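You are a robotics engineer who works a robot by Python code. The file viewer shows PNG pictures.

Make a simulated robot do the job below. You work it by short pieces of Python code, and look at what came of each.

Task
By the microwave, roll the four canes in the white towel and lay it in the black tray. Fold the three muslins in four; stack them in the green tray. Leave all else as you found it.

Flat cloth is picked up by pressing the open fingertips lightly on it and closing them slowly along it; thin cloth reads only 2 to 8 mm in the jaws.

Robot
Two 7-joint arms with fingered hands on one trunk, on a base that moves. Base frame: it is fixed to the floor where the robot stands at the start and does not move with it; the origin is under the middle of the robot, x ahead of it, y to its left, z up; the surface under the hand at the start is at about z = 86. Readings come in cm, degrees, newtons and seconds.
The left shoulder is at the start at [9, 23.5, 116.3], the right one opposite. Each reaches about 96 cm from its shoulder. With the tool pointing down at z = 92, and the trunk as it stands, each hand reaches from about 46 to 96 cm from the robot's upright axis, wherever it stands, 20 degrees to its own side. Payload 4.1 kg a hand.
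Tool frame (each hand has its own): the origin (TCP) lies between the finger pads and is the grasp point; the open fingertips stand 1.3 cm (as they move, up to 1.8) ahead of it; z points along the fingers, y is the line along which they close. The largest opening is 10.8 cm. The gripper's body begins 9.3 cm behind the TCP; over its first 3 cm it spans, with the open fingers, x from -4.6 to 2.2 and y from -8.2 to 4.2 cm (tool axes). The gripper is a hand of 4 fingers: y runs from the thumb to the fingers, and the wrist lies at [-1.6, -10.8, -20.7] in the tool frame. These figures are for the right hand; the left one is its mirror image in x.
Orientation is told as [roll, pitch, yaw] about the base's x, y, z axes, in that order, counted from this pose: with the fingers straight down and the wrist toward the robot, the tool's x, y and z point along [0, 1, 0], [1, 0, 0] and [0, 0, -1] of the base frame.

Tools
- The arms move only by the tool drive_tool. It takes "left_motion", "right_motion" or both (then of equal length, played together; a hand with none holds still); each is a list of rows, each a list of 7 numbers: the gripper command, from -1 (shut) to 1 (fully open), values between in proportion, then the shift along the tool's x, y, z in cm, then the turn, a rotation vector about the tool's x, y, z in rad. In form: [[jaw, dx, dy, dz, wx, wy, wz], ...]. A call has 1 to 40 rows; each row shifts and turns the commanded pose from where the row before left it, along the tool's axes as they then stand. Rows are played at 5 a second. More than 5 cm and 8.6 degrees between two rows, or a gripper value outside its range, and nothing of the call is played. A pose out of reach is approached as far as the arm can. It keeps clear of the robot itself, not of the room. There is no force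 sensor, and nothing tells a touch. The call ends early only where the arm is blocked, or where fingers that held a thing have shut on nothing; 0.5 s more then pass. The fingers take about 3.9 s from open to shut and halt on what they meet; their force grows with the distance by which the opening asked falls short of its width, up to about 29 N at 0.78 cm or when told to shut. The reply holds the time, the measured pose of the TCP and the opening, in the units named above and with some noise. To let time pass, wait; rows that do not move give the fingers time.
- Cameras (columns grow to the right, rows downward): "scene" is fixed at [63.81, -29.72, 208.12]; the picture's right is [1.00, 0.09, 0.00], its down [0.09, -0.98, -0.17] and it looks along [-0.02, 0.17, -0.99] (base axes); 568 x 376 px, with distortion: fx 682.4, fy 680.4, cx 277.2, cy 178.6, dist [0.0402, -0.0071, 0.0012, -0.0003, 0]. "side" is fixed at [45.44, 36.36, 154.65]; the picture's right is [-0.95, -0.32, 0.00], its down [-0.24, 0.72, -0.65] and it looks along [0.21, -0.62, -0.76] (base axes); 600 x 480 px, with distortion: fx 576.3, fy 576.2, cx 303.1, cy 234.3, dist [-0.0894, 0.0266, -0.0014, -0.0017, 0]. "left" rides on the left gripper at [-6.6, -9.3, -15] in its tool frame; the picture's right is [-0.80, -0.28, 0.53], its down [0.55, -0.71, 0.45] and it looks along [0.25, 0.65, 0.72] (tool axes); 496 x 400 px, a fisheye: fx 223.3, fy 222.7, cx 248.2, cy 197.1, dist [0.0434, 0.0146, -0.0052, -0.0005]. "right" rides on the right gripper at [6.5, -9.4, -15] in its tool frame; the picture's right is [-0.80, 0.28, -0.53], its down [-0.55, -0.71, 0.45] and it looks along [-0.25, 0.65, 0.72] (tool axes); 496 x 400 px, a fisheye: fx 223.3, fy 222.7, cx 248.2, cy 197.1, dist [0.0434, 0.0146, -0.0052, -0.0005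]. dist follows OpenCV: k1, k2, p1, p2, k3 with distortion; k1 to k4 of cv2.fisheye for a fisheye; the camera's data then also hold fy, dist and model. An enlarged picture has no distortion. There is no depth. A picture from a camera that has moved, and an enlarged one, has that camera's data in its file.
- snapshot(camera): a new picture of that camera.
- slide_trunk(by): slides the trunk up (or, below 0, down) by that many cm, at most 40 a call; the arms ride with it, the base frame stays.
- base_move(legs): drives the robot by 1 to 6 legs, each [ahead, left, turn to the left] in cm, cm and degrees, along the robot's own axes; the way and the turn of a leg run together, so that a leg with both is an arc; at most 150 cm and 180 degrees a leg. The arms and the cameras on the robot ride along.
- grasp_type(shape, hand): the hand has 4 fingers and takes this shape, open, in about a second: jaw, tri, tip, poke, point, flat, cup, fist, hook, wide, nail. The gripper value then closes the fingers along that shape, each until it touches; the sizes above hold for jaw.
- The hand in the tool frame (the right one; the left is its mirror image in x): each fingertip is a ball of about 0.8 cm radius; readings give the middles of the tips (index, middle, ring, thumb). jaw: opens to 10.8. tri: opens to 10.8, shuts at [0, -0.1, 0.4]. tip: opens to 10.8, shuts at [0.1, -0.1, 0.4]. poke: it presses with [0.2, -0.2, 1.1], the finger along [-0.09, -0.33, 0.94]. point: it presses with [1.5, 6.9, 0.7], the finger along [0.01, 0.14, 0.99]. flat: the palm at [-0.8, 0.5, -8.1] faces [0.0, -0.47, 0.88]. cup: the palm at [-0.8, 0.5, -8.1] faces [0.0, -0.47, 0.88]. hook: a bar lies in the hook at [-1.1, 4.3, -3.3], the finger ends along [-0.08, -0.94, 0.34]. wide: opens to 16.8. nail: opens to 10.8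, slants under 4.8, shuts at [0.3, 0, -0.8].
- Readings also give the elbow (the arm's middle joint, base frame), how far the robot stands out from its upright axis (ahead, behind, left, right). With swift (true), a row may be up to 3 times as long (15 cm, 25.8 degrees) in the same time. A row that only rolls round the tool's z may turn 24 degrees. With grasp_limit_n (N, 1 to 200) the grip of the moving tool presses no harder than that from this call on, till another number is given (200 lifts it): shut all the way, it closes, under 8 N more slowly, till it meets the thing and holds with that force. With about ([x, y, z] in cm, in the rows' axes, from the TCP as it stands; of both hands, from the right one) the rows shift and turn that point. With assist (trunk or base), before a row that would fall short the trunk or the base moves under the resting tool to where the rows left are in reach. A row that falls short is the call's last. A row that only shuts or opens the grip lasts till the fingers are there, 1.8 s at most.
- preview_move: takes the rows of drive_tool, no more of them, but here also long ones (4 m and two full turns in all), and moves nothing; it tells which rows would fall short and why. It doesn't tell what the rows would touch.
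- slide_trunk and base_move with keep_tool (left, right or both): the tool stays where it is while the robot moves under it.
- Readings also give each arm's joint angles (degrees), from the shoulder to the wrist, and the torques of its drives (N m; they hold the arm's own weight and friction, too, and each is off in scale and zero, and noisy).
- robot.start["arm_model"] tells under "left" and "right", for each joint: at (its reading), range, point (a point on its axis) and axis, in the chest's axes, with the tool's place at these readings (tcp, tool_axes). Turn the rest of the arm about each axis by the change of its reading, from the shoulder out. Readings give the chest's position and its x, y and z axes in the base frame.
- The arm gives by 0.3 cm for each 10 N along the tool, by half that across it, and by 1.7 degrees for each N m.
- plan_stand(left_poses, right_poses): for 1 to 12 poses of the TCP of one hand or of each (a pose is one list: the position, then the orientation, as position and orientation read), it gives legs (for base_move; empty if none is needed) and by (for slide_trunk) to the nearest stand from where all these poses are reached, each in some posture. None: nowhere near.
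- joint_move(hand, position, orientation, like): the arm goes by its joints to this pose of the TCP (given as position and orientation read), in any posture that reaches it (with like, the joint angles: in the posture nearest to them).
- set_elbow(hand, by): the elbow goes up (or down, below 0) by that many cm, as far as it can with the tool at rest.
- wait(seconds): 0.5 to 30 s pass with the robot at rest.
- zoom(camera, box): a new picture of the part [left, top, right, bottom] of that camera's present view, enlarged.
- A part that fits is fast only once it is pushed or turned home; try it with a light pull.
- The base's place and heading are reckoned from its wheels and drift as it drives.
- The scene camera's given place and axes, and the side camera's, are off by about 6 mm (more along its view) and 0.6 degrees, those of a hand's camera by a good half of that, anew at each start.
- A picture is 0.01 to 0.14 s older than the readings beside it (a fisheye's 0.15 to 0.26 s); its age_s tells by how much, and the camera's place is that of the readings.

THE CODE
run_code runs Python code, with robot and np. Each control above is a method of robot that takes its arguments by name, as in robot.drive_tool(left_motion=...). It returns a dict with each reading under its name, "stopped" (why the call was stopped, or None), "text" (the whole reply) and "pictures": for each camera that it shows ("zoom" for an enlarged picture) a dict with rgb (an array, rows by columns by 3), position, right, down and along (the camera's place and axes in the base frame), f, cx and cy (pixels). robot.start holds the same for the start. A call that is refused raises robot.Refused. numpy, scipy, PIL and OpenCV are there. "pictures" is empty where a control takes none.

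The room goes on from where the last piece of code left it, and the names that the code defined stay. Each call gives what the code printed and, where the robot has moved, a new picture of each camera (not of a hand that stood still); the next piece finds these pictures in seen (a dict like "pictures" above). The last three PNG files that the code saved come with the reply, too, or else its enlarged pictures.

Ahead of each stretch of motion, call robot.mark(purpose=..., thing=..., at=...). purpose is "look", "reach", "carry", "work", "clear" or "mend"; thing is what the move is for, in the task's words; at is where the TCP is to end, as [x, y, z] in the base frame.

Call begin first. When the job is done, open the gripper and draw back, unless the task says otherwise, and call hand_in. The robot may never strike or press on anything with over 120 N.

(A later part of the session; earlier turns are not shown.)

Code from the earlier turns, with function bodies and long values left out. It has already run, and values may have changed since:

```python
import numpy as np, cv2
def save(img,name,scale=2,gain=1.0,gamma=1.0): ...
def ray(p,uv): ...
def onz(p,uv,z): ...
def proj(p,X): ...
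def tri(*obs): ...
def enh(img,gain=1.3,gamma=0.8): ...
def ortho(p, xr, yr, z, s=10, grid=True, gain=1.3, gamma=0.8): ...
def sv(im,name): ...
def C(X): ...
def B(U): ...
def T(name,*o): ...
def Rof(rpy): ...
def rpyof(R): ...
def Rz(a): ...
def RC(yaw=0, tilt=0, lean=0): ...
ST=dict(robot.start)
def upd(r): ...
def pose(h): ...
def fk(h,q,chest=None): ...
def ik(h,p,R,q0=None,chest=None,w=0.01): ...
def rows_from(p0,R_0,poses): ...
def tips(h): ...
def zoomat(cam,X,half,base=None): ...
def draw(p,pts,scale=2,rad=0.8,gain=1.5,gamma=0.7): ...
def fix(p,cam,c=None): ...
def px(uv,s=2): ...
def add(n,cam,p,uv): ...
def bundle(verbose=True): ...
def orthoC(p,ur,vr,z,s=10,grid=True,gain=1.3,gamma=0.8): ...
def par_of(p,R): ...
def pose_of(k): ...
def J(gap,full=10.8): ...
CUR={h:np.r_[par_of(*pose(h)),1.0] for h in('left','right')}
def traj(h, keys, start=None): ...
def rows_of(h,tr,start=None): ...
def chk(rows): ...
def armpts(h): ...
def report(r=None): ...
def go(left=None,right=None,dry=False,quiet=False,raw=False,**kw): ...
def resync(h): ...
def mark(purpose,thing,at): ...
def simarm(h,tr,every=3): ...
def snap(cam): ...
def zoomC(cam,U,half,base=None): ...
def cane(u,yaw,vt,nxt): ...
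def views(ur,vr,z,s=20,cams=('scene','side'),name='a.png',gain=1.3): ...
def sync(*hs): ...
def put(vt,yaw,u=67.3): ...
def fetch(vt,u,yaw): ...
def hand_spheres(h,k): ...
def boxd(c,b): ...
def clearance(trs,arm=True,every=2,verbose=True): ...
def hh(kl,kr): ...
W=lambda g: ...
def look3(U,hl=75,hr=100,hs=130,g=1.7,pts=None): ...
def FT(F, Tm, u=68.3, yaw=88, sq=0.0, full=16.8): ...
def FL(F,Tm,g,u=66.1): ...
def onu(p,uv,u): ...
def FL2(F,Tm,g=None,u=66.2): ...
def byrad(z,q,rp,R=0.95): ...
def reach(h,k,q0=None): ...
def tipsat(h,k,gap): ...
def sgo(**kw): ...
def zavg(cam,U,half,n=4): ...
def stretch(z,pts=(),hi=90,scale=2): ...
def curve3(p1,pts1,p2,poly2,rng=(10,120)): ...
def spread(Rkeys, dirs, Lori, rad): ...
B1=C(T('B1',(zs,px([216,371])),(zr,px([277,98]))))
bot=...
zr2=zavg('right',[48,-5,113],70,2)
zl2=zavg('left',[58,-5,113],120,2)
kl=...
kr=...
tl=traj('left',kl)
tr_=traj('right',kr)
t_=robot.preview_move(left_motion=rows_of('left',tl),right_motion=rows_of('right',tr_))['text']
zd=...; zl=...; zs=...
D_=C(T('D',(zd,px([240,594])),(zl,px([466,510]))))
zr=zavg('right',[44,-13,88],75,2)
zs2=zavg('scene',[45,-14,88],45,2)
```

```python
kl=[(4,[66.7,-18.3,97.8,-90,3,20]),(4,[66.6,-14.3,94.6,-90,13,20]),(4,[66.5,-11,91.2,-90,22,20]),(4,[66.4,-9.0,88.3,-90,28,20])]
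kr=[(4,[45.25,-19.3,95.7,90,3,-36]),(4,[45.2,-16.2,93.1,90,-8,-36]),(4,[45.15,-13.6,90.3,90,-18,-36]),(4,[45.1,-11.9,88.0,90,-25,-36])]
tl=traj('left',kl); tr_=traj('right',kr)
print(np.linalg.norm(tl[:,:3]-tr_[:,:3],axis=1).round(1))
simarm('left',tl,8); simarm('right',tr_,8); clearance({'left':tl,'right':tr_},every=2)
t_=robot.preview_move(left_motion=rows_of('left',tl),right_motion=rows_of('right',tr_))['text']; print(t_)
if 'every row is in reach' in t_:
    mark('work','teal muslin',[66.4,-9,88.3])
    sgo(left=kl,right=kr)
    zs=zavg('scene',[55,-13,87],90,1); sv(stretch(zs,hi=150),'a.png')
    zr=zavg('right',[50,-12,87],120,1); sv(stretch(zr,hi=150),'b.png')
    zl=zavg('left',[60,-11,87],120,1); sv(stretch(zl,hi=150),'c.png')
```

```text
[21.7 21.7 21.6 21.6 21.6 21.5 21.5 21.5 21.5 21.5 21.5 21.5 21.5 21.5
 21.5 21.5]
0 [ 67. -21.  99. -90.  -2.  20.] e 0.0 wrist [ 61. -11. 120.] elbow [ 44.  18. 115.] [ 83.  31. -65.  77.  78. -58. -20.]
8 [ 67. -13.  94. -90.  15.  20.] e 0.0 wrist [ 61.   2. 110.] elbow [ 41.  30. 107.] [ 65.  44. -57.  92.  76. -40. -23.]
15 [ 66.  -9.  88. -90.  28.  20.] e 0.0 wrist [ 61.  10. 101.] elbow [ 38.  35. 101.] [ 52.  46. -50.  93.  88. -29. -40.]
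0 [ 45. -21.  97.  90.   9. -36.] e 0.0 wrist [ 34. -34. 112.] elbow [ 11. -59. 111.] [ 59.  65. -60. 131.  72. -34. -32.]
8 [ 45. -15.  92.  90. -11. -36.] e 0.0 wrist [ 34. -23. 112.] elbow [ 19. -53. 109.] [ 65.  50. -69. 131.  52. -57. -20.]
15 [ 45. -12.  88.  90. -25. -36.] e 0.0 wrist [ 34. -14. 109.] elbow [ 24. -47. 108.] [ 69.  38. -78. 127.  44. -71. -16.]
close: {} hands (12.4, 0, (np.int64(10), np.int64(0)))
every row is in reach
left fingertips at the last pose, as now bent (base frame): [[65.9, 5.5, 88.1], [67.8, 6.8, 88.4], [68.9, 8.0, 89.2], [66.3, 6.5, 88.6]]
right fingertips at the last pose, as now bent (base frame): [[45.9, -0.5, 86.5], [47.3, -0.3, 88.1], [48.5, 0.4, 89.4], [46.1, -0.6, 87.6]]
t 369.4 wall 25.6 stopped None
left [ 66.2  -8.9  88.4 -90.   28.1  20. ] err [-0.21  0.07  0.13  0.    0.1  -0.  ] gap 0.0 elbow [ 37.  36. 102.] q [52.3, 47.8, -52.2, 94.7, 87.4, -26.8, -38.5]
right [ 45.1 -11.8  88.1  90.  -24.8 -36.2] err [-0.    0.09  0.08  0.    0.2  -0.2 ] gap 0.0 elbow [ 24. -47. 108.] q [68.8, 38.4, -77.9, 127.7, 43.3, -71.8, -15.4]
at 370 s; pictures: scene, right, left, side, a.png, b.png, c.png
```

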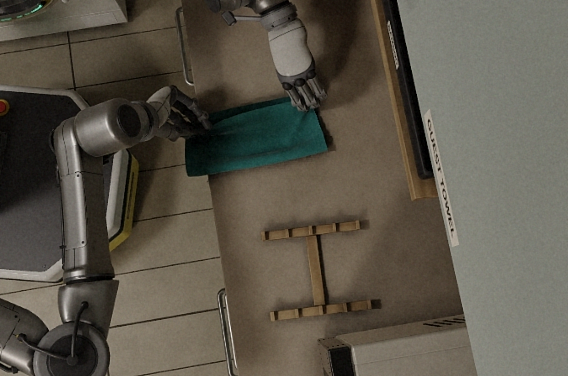

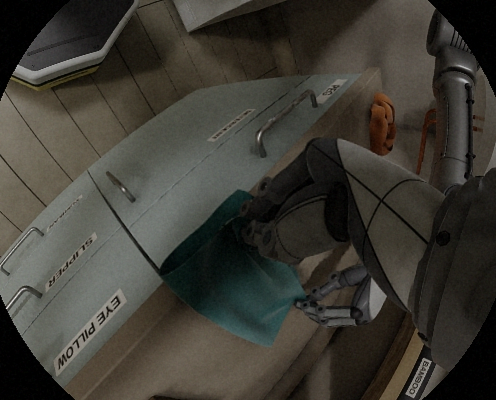

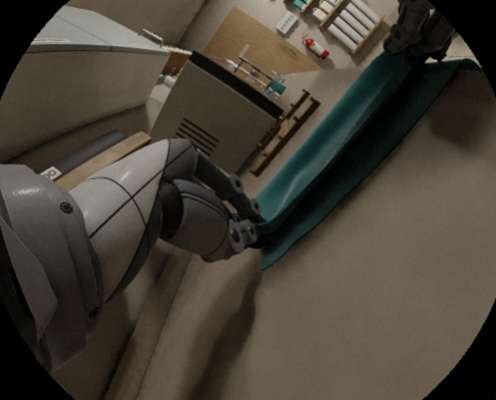

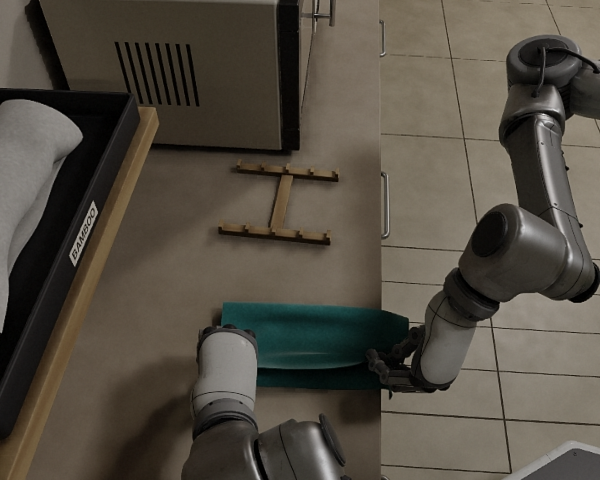

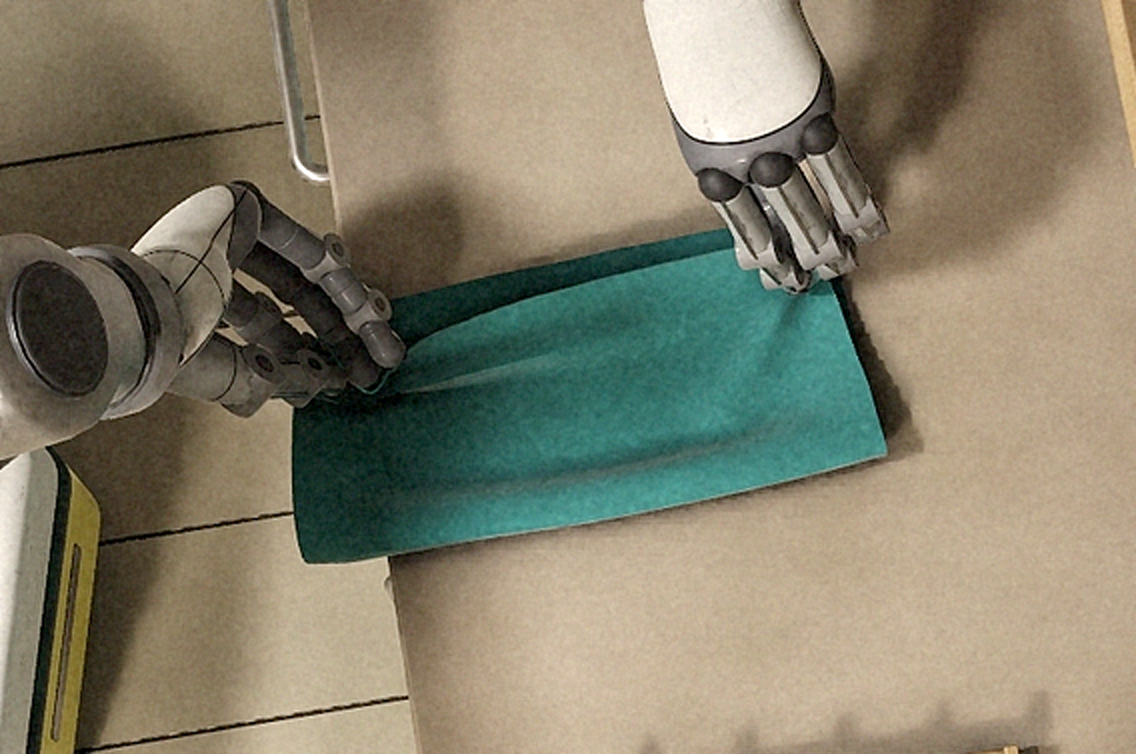

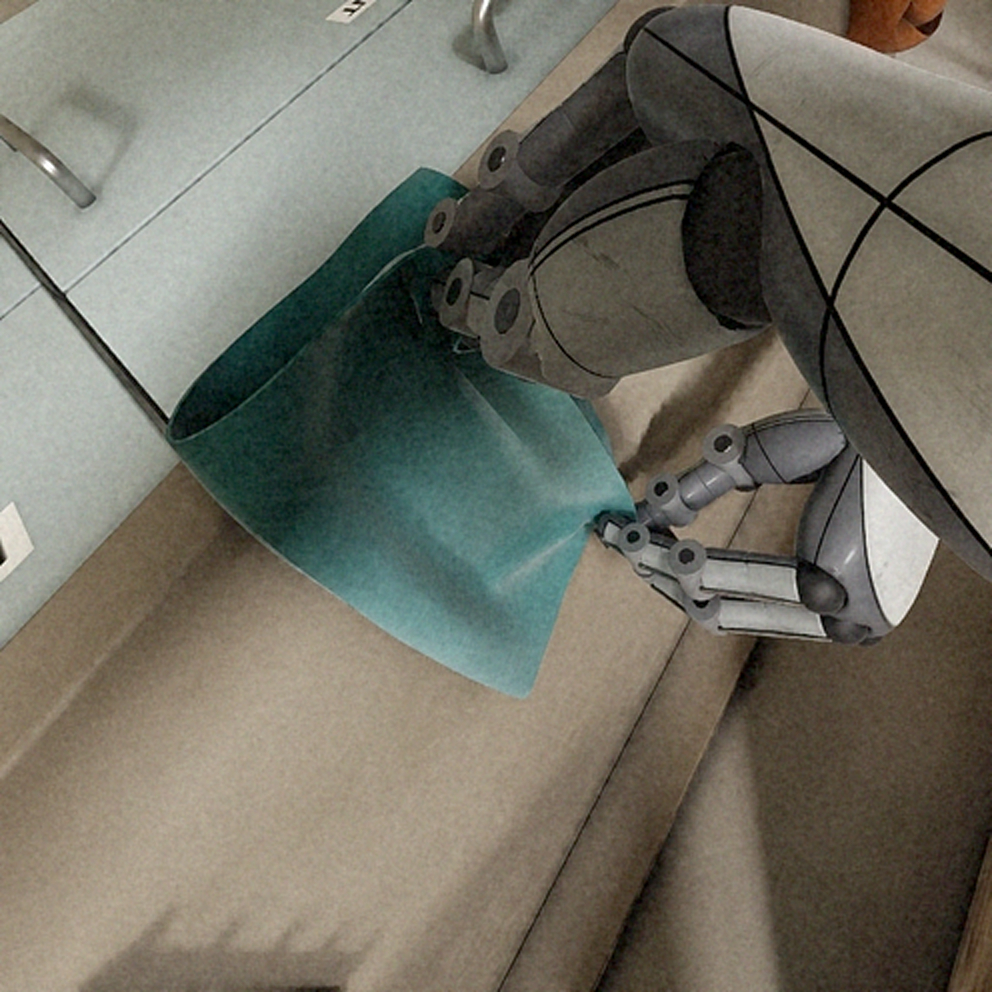

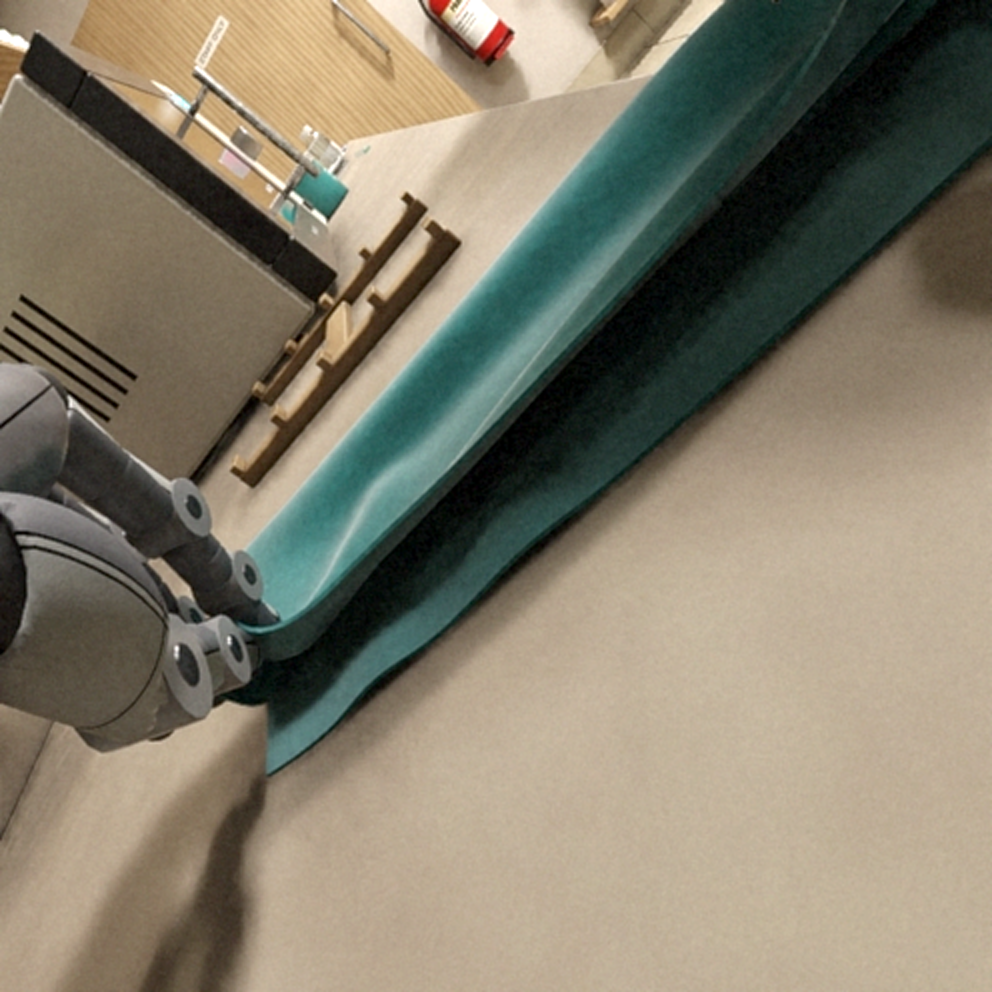

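```python
for uv in [(885,455),(740,492),(600,522),(480,543),(390,555),(310,562)]: print('crease',C(onz(zs,px(uv),86.8)).round(2))
for uv in [(392,298),(520,270),(640,244),(725,229)]: print('bottom edge',C(onz(zs,px(uv),86.1)).round(2))
for uv in [(420,340),(520,300),(640,268),(735,248)]: print('top edge',C(onz(zs,px(uv),88)).round(2))
for uv in [(295,410),(293,500),(835,285)]: print('side',C(onz(zs,px(uv),87)).round(2))
T('crease near',(zs,px([310,562])),(zr,px([170,435]))); T('crease far',(zs,px([885,455])),(zr,px([526,697])))
```

```text
crease [[ 68.1 -18.5  86.8]]
crease [[ 61.59 -19.12  86.8 ]]
crease [[ 55.36 -19.47  86.8 ]]
crease [[ 50.08 -19.56  86.8 ]]
crease [[ 46.15 -19.47  86.8 ]]
crease [[ 42.68 -19.22  86.8 ]]
bottom edge [[47.81 -7.87 86.1 ]]
bottom edge [[53.6  -7.49 86.1 ]]
bottom edge [[59.05 -7.16 86.1 ]]
bottom edge [[62.9  -7.07 86.1 ]]
top edge [[ 48.86 -10.49  88.  ]]
top edge [[53.43 -9.4  88.  ]]
top edge [[58.82 -8.8  88.  ]]
top edge [[63.07 -8.57 88.  ]]
side [[ 42.97 -12.47  87.  ]]
side [[ 42.34 -16.43  87.  ]]
side [[ 67.21 -10.64  87.  ]]
crease near [45.84 -8.29 85.55] ctr [ 42.57 -18.91  85.55] [0.06, 0.06]
crease far [70.47 -1.74 87.49] ctr [ 68.05 -18.38  87.49] [0.25, 0.25]
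at 370 s; pictures: none, as the robot has not moved
```

```python
kl=[(5,[66.4,-8.9,88.7,-90,28,20,J(3)]),(3,[66.4,-8.7,88.9,-90,28,20,J(3.4)]),(4,[66,-5.5,92,-90,30,17,J(3.6)]),(17,[53,4,96,-85,32,0,J(4)])]
kr=[(5,[45.0,-11.8,88.3,90,-25,-36,J(3)]),(3,[44.9,-11.6,88.6,90,-25,-36,J(3.6)]),(4,[43,-10,92.3,84,-20,-34,J(4.2)]),(17,[38.5,-13.8,90.5,0,48,0,J(5.5)])]
tl=traj('left',kl); tr_=traj('right',kr); print(chk(rows_of('right',tr_)))
simarm('left',tl,9); simarm('right',tr_,4); clearance({'left':tl,'right':tr_},every=2)
t_=robot.preview_move(left_motion=rows_of('left',tl),right_motion=rows_of('right',tr_))['text']; print(t_)
```

```text
(np.float64(1.47), np.float64(8.94))
0 [ 66.  -9.  88. -90.  28.  20.] e 0.0 wrist [ 61.  10. 101.] elbow [ 38.  35. 102.] [ 53.  47. -52.  93.  89. -27. -40.]
9 [ 66.  -7.  90. -90.  29.  19.] e 0.0 wrist [ 61.  12. 103.] elbow [ 38.  37. 103.] [ 52.  49. -49.  94.  94. -30. -43.]
18 [ 61.  -0.  94. -88.  31.   9.] e 0.0 wrist [ 59.  20. 107.] elbow [ 34.  44. 105.] [ 47.  60. -39. 103. 110. -38. -45.]
27 [ 53.   4.  96. -85.  32.   0.] e 0.0 wrist [ 53.  24. 108.] elbow [ 30.  49. 107.] [ 39.  70. -34. 115. 118. -38. -41.]
28 [ 53.   4.  96. -85.  32.   0.] e 0.0 wrist [ 53.  24. 108.] elbow [ 29.  49. 107.] [ 39.  70. -34. 115. 118. -38. -41.]
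0 [ 45. -12.  88.  90. -25. -36.] e 0.0 wrist [ 34. -14. 109.] elbow [ 24. -47. 108.] [ 69.  38. -78. 127.  44. -71. -16.]
4 [ 45. -12.  88.  90. -25. -36.] e 0.0 wrist [ 34. -14. 109.] elbow [ 24. -47. 108.] [ 69.  38. -78. 127.  44. -72. -16.]
8 [ 45. -11.  89.  89. -25. -36.] e 0.0 wrist [ 34. -14. 110.] elbow [ 25. -47. 108.] [ 70.  38. -77. 128.  45. -73. -14.]
12 [ 43. -10.  92.  81. -18. -33.] e 0.0 wrist [ 32. -13. 113.] elbow [ 25. -46. 108.] [ 70.  38. -72. 132.  46. -77.  -2.]
16 [ 41. -11.  92.  61.  -2. -25.] e 0.0 wrist [ 30. -16. 112.] elbow [ 21. -48. 102.] [ 58.  38. -65. 136.  36. -79.  19.]
20 [ 40. -12.  91.  34.  20. -14.] e 0.0 wrist [ 24. -19. 107.] elbow [ 13. -47.  91.] [ 38.  34. -60. 140.   6. -80.  39.]
24 [ 39. -13.  91.  10.  40.  -4.] e 0.0 wrist [ 18. -17. 100.] elbow [  3. -42.  83.] [ 20.  27. -61. 136. -32. -72.  54.]
28 [ 38. -14.  90.   0.  48.   0.] e 0.0 wrist [ 16. -15.  96.] elbow [ -0. -40.  81.] [ 14.  25. -62. 131. -49. -67.  64.]
close: {} hands (12.9, 0, (np.int64(10), np.int64(0)))
every row is in reach
left fingertips at the last pose, as now bent (base frame): [[49.6, 14.9, 96.1], [51.6, 16.1, 95.7], [53.0, 17.3, 96.0], [50.2, 16.0, 96.2]]
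right fingertips at the last pose, as now bent (base frame): [[41.4, -2.9, 90.9], [41.2, -5.1, 90.5], [41.3, -6.9, 90.6], [40.7, -3.8, 90.9]]
at 370 s; pictures: scene, side
```

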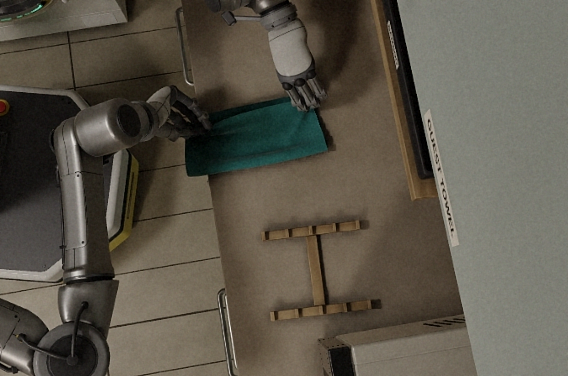

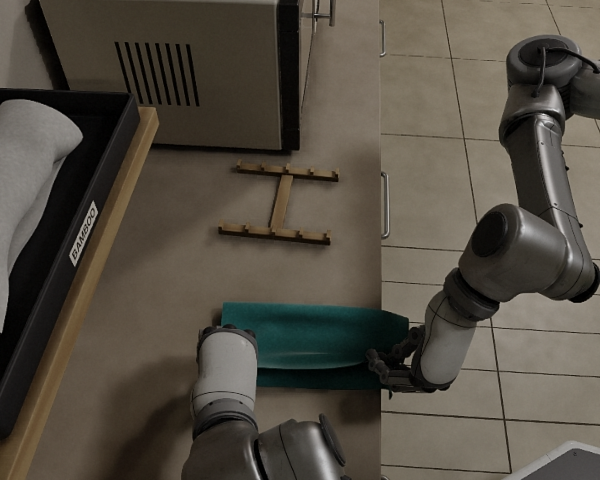

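```python
mark('clear','teal muslin',[40,-13.8,90.5])
def release(kl=None,kr=None,mingap=2.0):
    kw={}
    if kl: kw['left']=kl
    if kr: kw['right']=kr
    try: go(quiet=True,**kw)
    except Exception as e:
        print('EXC',e)
        for h in kw: j=CUR[h][6]; sync(h); CUR[h][6]=j
    print({h:ST[h+'_finger_gap'] for h in kw}); return all(ST[h+'_finger_gap']>mingap for h in kw)
ok=release(kl[:2],kr[:2])
if ok:
    sgo(left=[kl[2],(20,kl[3][1])],right=[kr[2],(20,[40,-13.8,90.5,0,48,0,J(5.5)])])
    views((38,72),(-26,0),86.4,s=32,gain=1.6) if False else None
    zs=zavg('scene',[55,-13,87],80,1); sv(stretch(zs,hi=150),'a.png')
    zr=zavg('right',[47,-13,86],110,1); sv(stretch(zr,hi=150),'b.png')
    zl=zavg('left',[50,-12,86],75,1); sv(stretch(zl,hi=150),'c.png')
```

```text
{'left': 3.31, 'right': 3.55}
t 379.5 wall 14.3 stopped None
left [ 52.8   4.   96.1 -84.5  32.3  -0.2] err [-0.18 -0.03  0.09  0.5   0.3  -0.2 ] gap 3.91 elbow [ 29.  50. 108.] q [39.2, 70.9, -35.1, 116.4, 119.1, -36.4, -40.9]
right [ 39.9 -13.8  90.5   0.1  47.9  -0.1] err [-0.09 -0.05 -0.01  0.1  -0.1  -0.1 ] gap 5.33 elbow [  1. -41.  81.] q [16.2, 24.9, -61.8, 129.3, -47.3, -67.7, 64.4]
at 380 s; pictures: scene, right, left, side, a.png, b.png, c.png
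```

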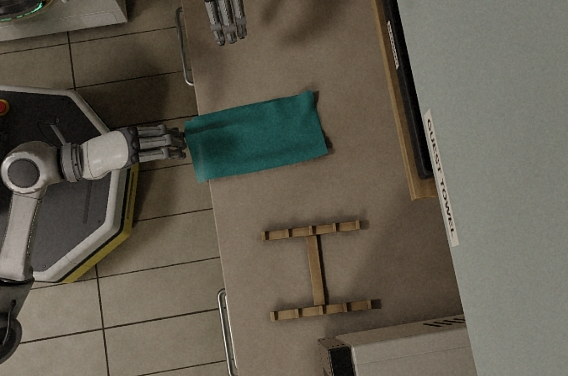

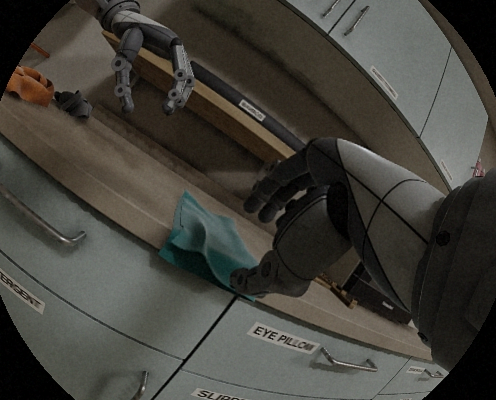

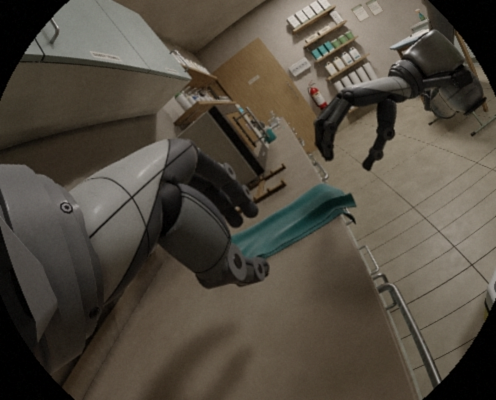

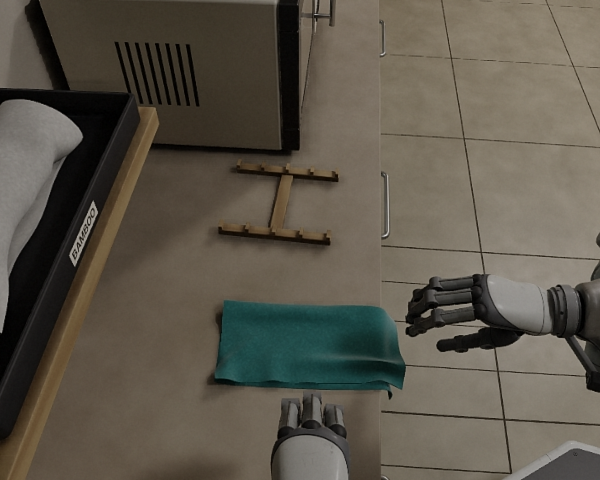

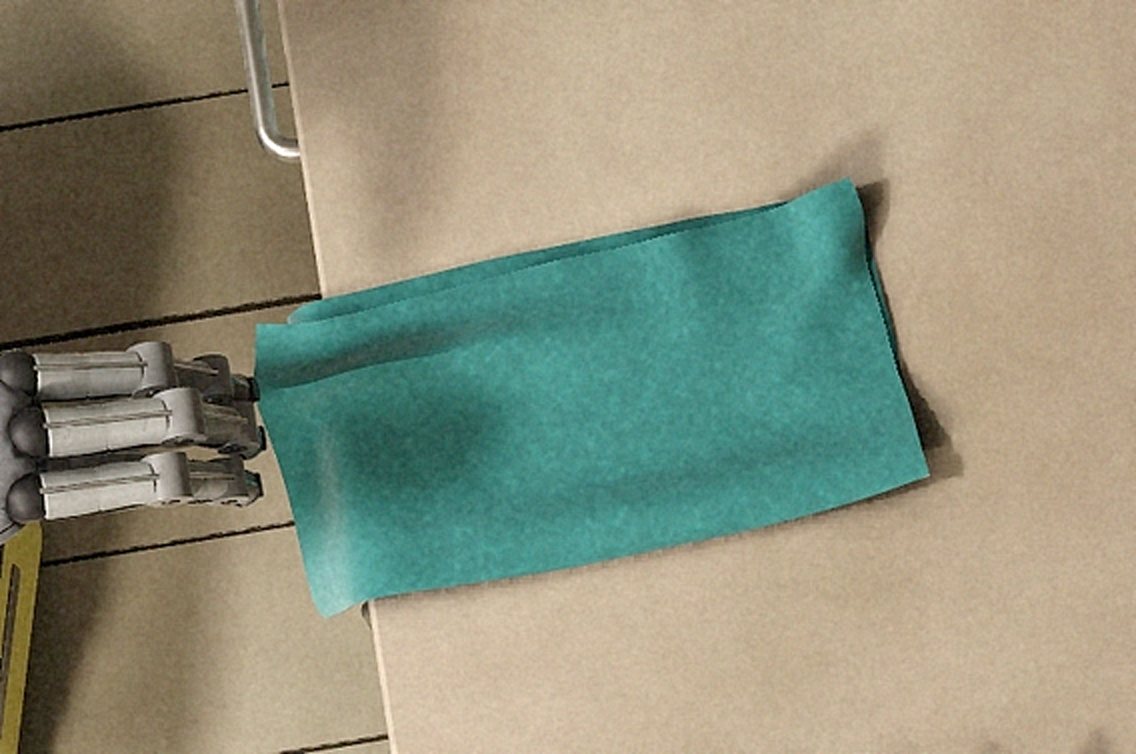

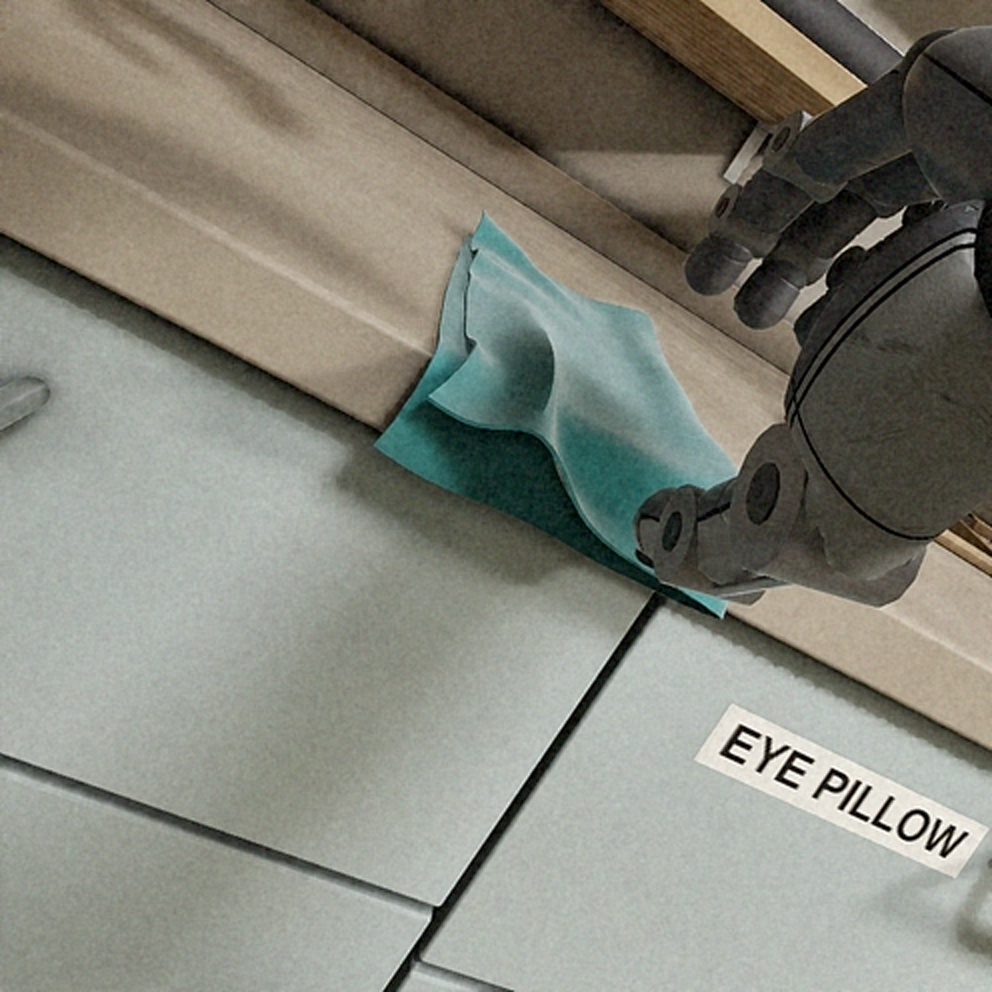

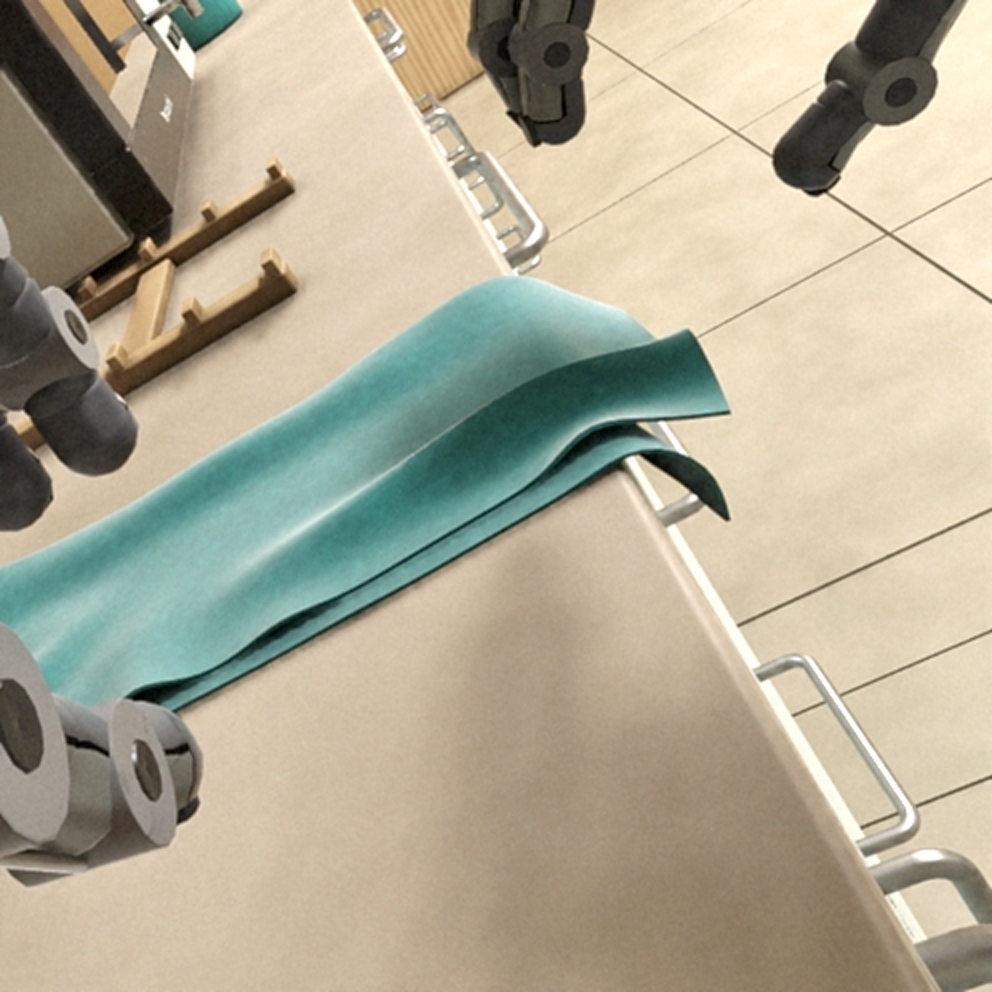

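```python
T('bottom corner',(zr,px([375,447])),(zl,px([728,520])))
T('top corner',(zr,px([430,400])),(zl,px([730,412])),(zs,px([257,325])))
T('ridge',(zr,px([540,434])),(zl,px([692,330])),(zs,px([258,398])))
T('crease corner',(zr,px([722,617])),(zs,px([325,617])))
curve3(zr,[(565,485),(600,535),(640,562)],zs,[(258,398),(285,490),(305,570),(325,617)],rng=(10,40))
for uv in [(470,495),(560,540),(640,580)]: print('bottom edge',onu(zr,px(uv),43.9).round(1),onu(zr,px(uv),43.3).round(1))
for uv in [(850,180),(868,260),(895,370),(928,477)]: print('far edge',C(onz(zs,px(uv),86.6)).round(2))
for uv in [(322,298),(560,246),(780,203)]: print('left edge',C(onz(zs,px(uv),86.1)).round(2))
for uv in [(372,600),(600,563),(800,518)]: print('crease',C(onz(zs,px(uv),86.8)).round(2))
for uv in [(100,287),(375,432),(850,673)]: print('counter underside',onu(zr,px(uv),46.0).round(1))
for uv in [(230,232),(400,335),(950,645)]: print('counter top edge',onu(zr,px(uv),46.0).round(1))
```

```text
bottom corner [44.94  2.51 83.22] ctr [44.26 -8.2  83.22] [0.05, 0.05]
top corner [43.83  1.85 85.65] ctr [43.02 -8.58 85.65] [0.09, 0.14, 0.15]
ridge [44.21 -1.19 86.39] ctr [ 42.67 -11.63  86.39] [0.06, 0.23, 0.21]
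crease corner [47.53 -9.23 83.73] ctr [ 43.99 -20.22  83.73] [0.06, 0.06]
(565, 485) [ 43.  -13.2  85.4] px err 0.2
(600, 535) [ 43.2 -15.   84.5] px err 0.6
(640, 562) [ 43.4 -16.6  84.3] px err 0.2
bottom edge [ 43.9 -11.1  83.7] [ 43.3 -11.   83.9]
bottom edge [ 43.9 -14.2  83.6] [ 43.3 -14.   83.8]
bottom edge [ 43.9 -17.   83.7] [ 43.3 -16.8  84. ]
far edge [[67.18 -6.65 86.6 ]]
far edge [[67.33 -9.99 86.6 ]]
far edge [[ 67.63 -14.54  86.6 ]]
far edge [[ 68.17 -18.96  86.6 ]]
left edge [[45.88 -7.97 86.1 ]]
left edge [[55.46 -7.35 86.1 ]]
left edge [[64.33 -6.99 86.1 ]]
crease [[ 46.18 -20.38  86.8 ]]
crease [[ 55.07 -20.34  86.8 ]]
crease [[ 62.98 -19.81  86.8 ]]
counter underside [46.   0.4 83. ]
counter underside [46.  -8.1 82.8]
counter underside [ 46.  -27.1  83.3]
counter top edge [46.  -1.5 86.1]
counter top edge [46.  -7.1 86. ]
counter top edge [ 46. -30.  86.]
at 380 s; pictures: none, as the robot has not moved
```

```python
def bythumb(h,Tm,ori,gap):
    m=np.array([1 if h=='right' else -1,1,1]); t=np.array([0.1-0.8*gap/10.8,-(gap/2+0.85),0.3])*m
    return list(C(B(Tm)-RC(*ori)@t))+list(ori)+[J(gap) if gap>0 else -1]
kr=[(6,bythumb('right',[40.5,-14.5,82.2],(0,62,0),6)),(4,bythumb('right',[44.7,-14.5,82.2],(0,65,0),6))]
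kr2=[(5,bythumb('right',[44.5,-14.4,84.2],(0,65,0),3.2)),(6,bythumb('right',[44.3,-14.3,85.7],(0,65,0),0)),(2,[None]*7)]
print(np.round([k for n,k in kr+kr2[:2]],1))
q=None
for k in [kr[0][1][:6],kr[1][1][:6],kr2[1][1][:6],[42,-14.3,92,0,45,0],[38.8,-14.3,98.5,0,15,0],[38.8,-14.3,98.5,0,0,0],[42.5,-14.3,97,0,0,0],[53.2,-14.3,89,0,-22,0]]: q=reach('right',[round(float(x),1) for x in k],q)
k3=[(6,[42.5,-14.3,91,0,48,0]),(8,[38.8,-14.3,98.5,0,12,0]),(4,[42.5,-14.3,97,0,2,0]),(8,[53.2,-14.3,89,0,-22,0])]
tr_=traj('right',kr+k3); print(robot.preview_move(right_motion=rows_of('right',tr_))['text'])
```

```text
[[ 42.  -14.2  85.7   0.   62.    0.    0.1]
 [ 46.1 -14.2  85.8   0.   65.    0.    0.1]
 [ 45.3 -14.3  86.6   0.   65.    0.   -0.4]
 [ 44.4 -14.4  86.6   0.   65.    0.   -1. ]]
right [42.0, -14.2, 85.7, 0.0, 62.0, 0.0] e 0.0 wrist [ 19. -16.  86.] elbow [  1. -44.  83.] [ 17.  30. -66. 111. -73. -58.  97.]
right [46.1, -14.2, 85.8, 0.0, 65.0, 0.0] e 0.0 wrist [ 23. -16.  85.] elbow [  4. -43.  83.] [ 22.  29. -64. 104. -76. -57. 103.]
right [44.4, -14.4, 86.6, 0.0, 65.0, 0.0] e 0.0 wrist [ 21. -16.  86.] elbow [  3. -44.  83.] [ 20.  30. -65. 108. -75. -58. 101.]
right [42.0, -14.3, 92.0, 0.0, 45.0, 0.0] e 0.0 wrist [ 20. -16.  99.] elbow [  8. -45.  86.] [ 30.  31. -68. 130. -38. -78.  72.]
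right [38.8, -14.3, 98.5, 0.0, 15.0, 0.0] e 1.53 wrist [ 24. -16. 115.] elbow [ 20. -42.  93.] [  48.   25.  -52.  141.   13. -112.   65.]
right [38.8, -14.3, 98.5, 0.0, 0.0, 0.0] e 0.0 wrist [ 28. -16. 119.] elbow [ 23. -46. 103.] [  60.   34.  -53.  140.   43. -112.   81.]
right [42.5, -14.3, 97.0, 0.0, 0.0, 0.0] e 0.0 wrist [ 32. -16. 118.] elbow [ 23. -45. 103.] [  60.   34.  -54.  133.   41. -106.   77.]
right [53.2, -14.3, 89.0, 0.0, -22.0, 0.0] e 0.0 wrist [ 51. -16. 112.] elbow [ 27. -39. 103.] [ 65.  23. -53.  94.  56. -98.  58.]
every row is in reach
right fingertips at the last pose, as now bent (base frame): [[57.7, 0.2, 87.4], [58.2, -1.6, 87.3], [58.8, -3.3, 87.7], [51.8, -2.4, 90.1]]
at 380 s; pictures: scene, side
```

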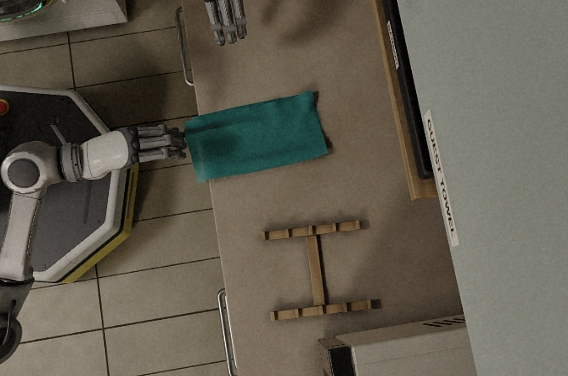

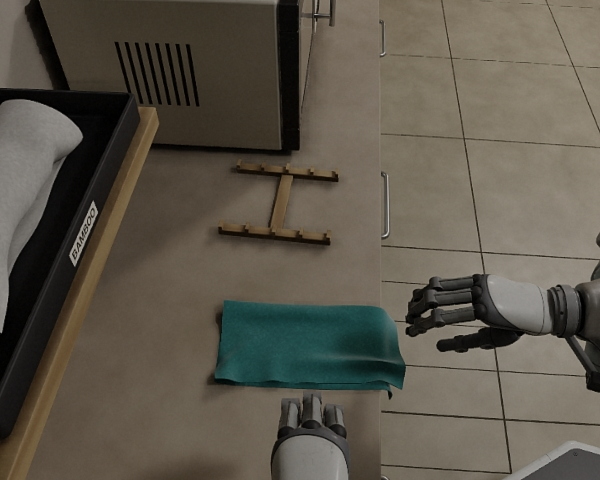

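```python
mark('reach','teal muslin, folded end',kr[1][1])
sgo(right=kr)
zl=zavg('left',[45,-14,85.5],40,1); sv(stretch(zl,tips('right'),hi=150),'c.png')
zr=zavg('right',[45,-14,85],70,1); sv(stretch(zr,tips('right'),hi=150),'b.png'); print(C(tips('right')).round(1))
```

```text
t 381.9 wall 4.4 stopped None
left [ 52.8   4.   96.1 -84.6  32.3  -0.2] err [-0.18 -0.03  0.1   0.4   0.3  -0.2 ] gap 3.91 elbow [ 29.  50. 108.] q [39.2, 70.9, -35.1, 116.4, 119.1, -36.4, -40.9]
right [ 46.  -14.2  85.8   0.1  64.7  -0.3] err [-0.05 -0.05  0.    0.1  -0.3  -0.3 ] gap 5.88 elbow [  1. -41.  81.] q [15.8, 25.3, -57.7, 104.7, -78.8, -50.0, 99.4]
[[ 47.9 -13.3  89. ]
 [ 48.  -15.1  88.9]
 [ 47.6 -17.   89.3]
 [ 44.7 -14.6  82.2]]
at 382 s; pictures: scene, right, side, c.png, b.png
```

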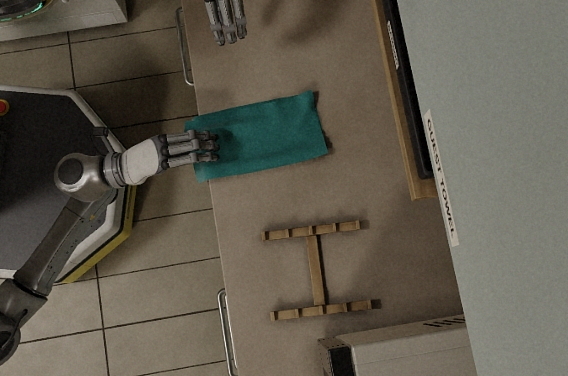

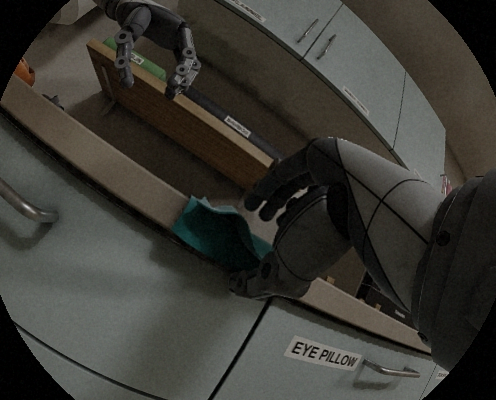

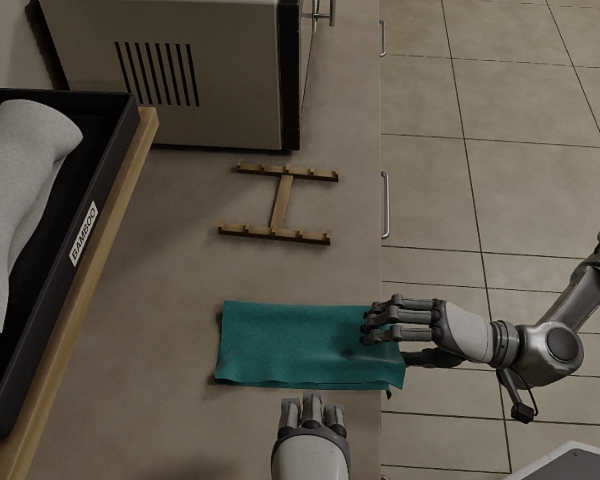

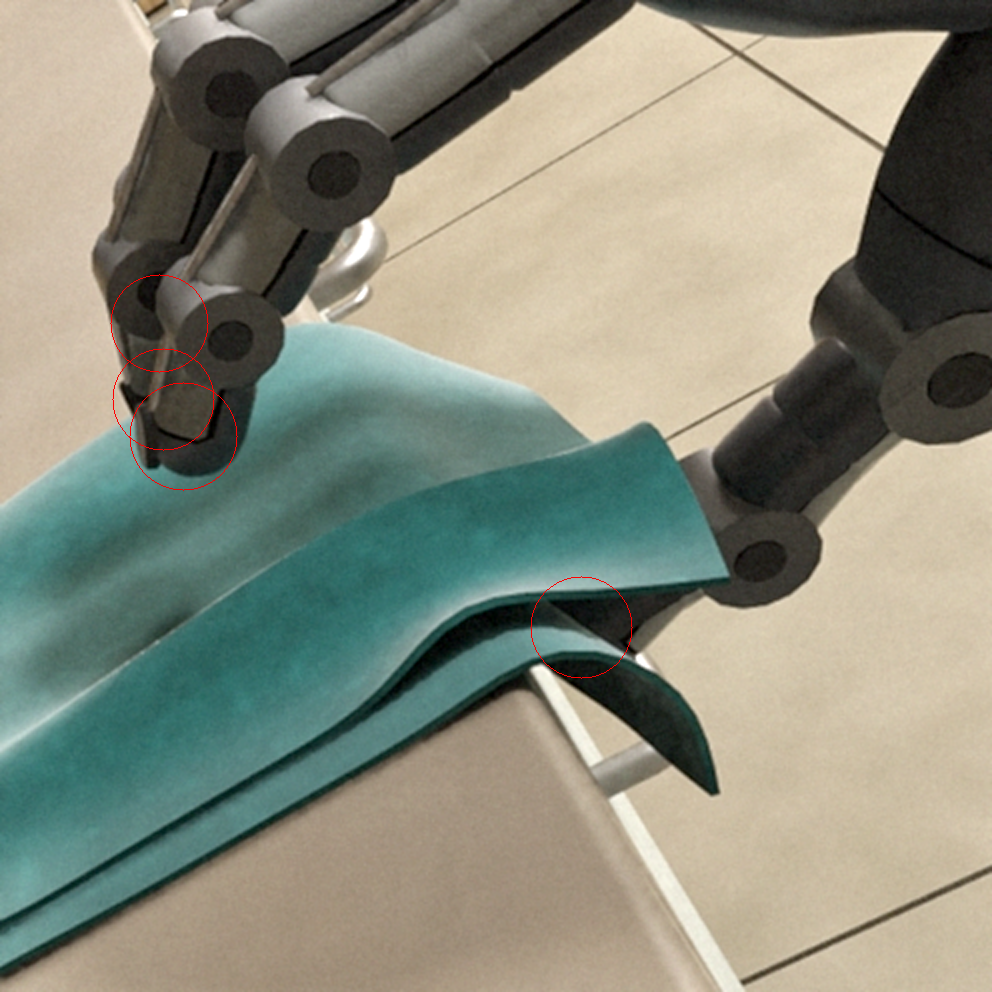

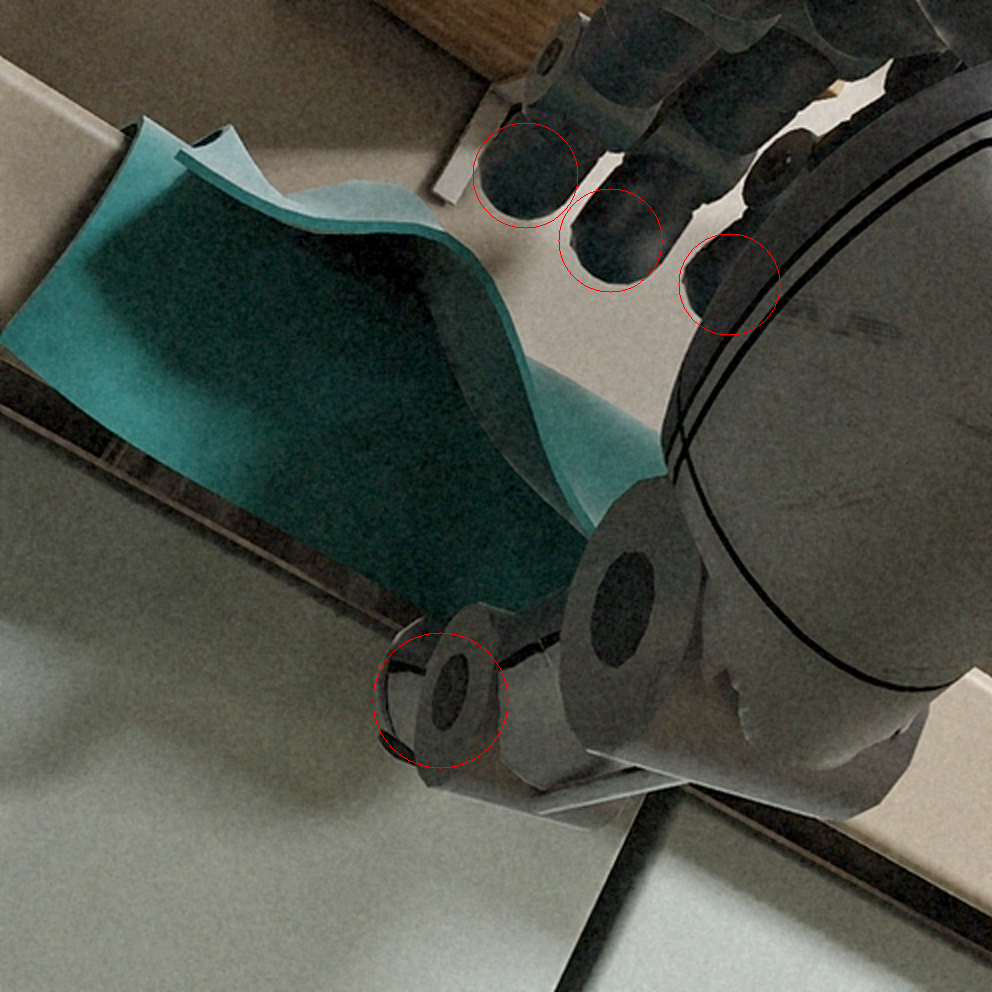

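```python
mark('reach','teal muslin, folded end',kr2[1][1])
sgo(right=kr2,grasp_limit_n=12)
print(ST['right_fingertips'])
zl=zavg('left',[45,-14,85.5],40,1); sv(stretch(zl,tips('right'),hi=150),'c.png')
zr=zavg('right',[45,-14,86],70,1); sv(stretch(zr,tips('right'),hi=150),'b.png'); print(C(tips('right')).round(1))
zs=zavg('scene',[48,-14,87],50,1); sv(stretch(zs,tips('right'),hi=150),'a.png')
```

```text
t 386.2 wall 20.3 stopped None
left [ 52.8   4.   96.1 -84.6  32.3  -0.2] err [-0.18 -0.03  0.09  0.4   0.3  -0.2 ] gap 3.91 elbow [ 29.  50. 108.] q [39.2, 70.9, -35.1, 116.3, 119.1, -36.4, -40.9]
right [ 44.3 -14.4  86.6   0.2  64.7  -0.3] err [-0.1  -0.04  0.02  0.2  -0.3  -0.3 ] gap 0.0 elbow [ -0. -41.  81.] q [14.0, 26.2, -57.8, 108.2, -78.4, -50.4, 97.1]
[[0.98, 0.38, 0.53], [-1.12, 0.21, 0.52], [-2.81, 0.08, 0.15], [0.1, -1.12, 0.4]]
[[ 44.9 -13.5  86.7]
 [ 44.8 -15.6  86.6]
 [ 44.5 -17.2  86.6]
 [ 44.2 -14.3  85.4]]
at 386 s; pictures: scene, right, side, c.png, b.png, a.png
```

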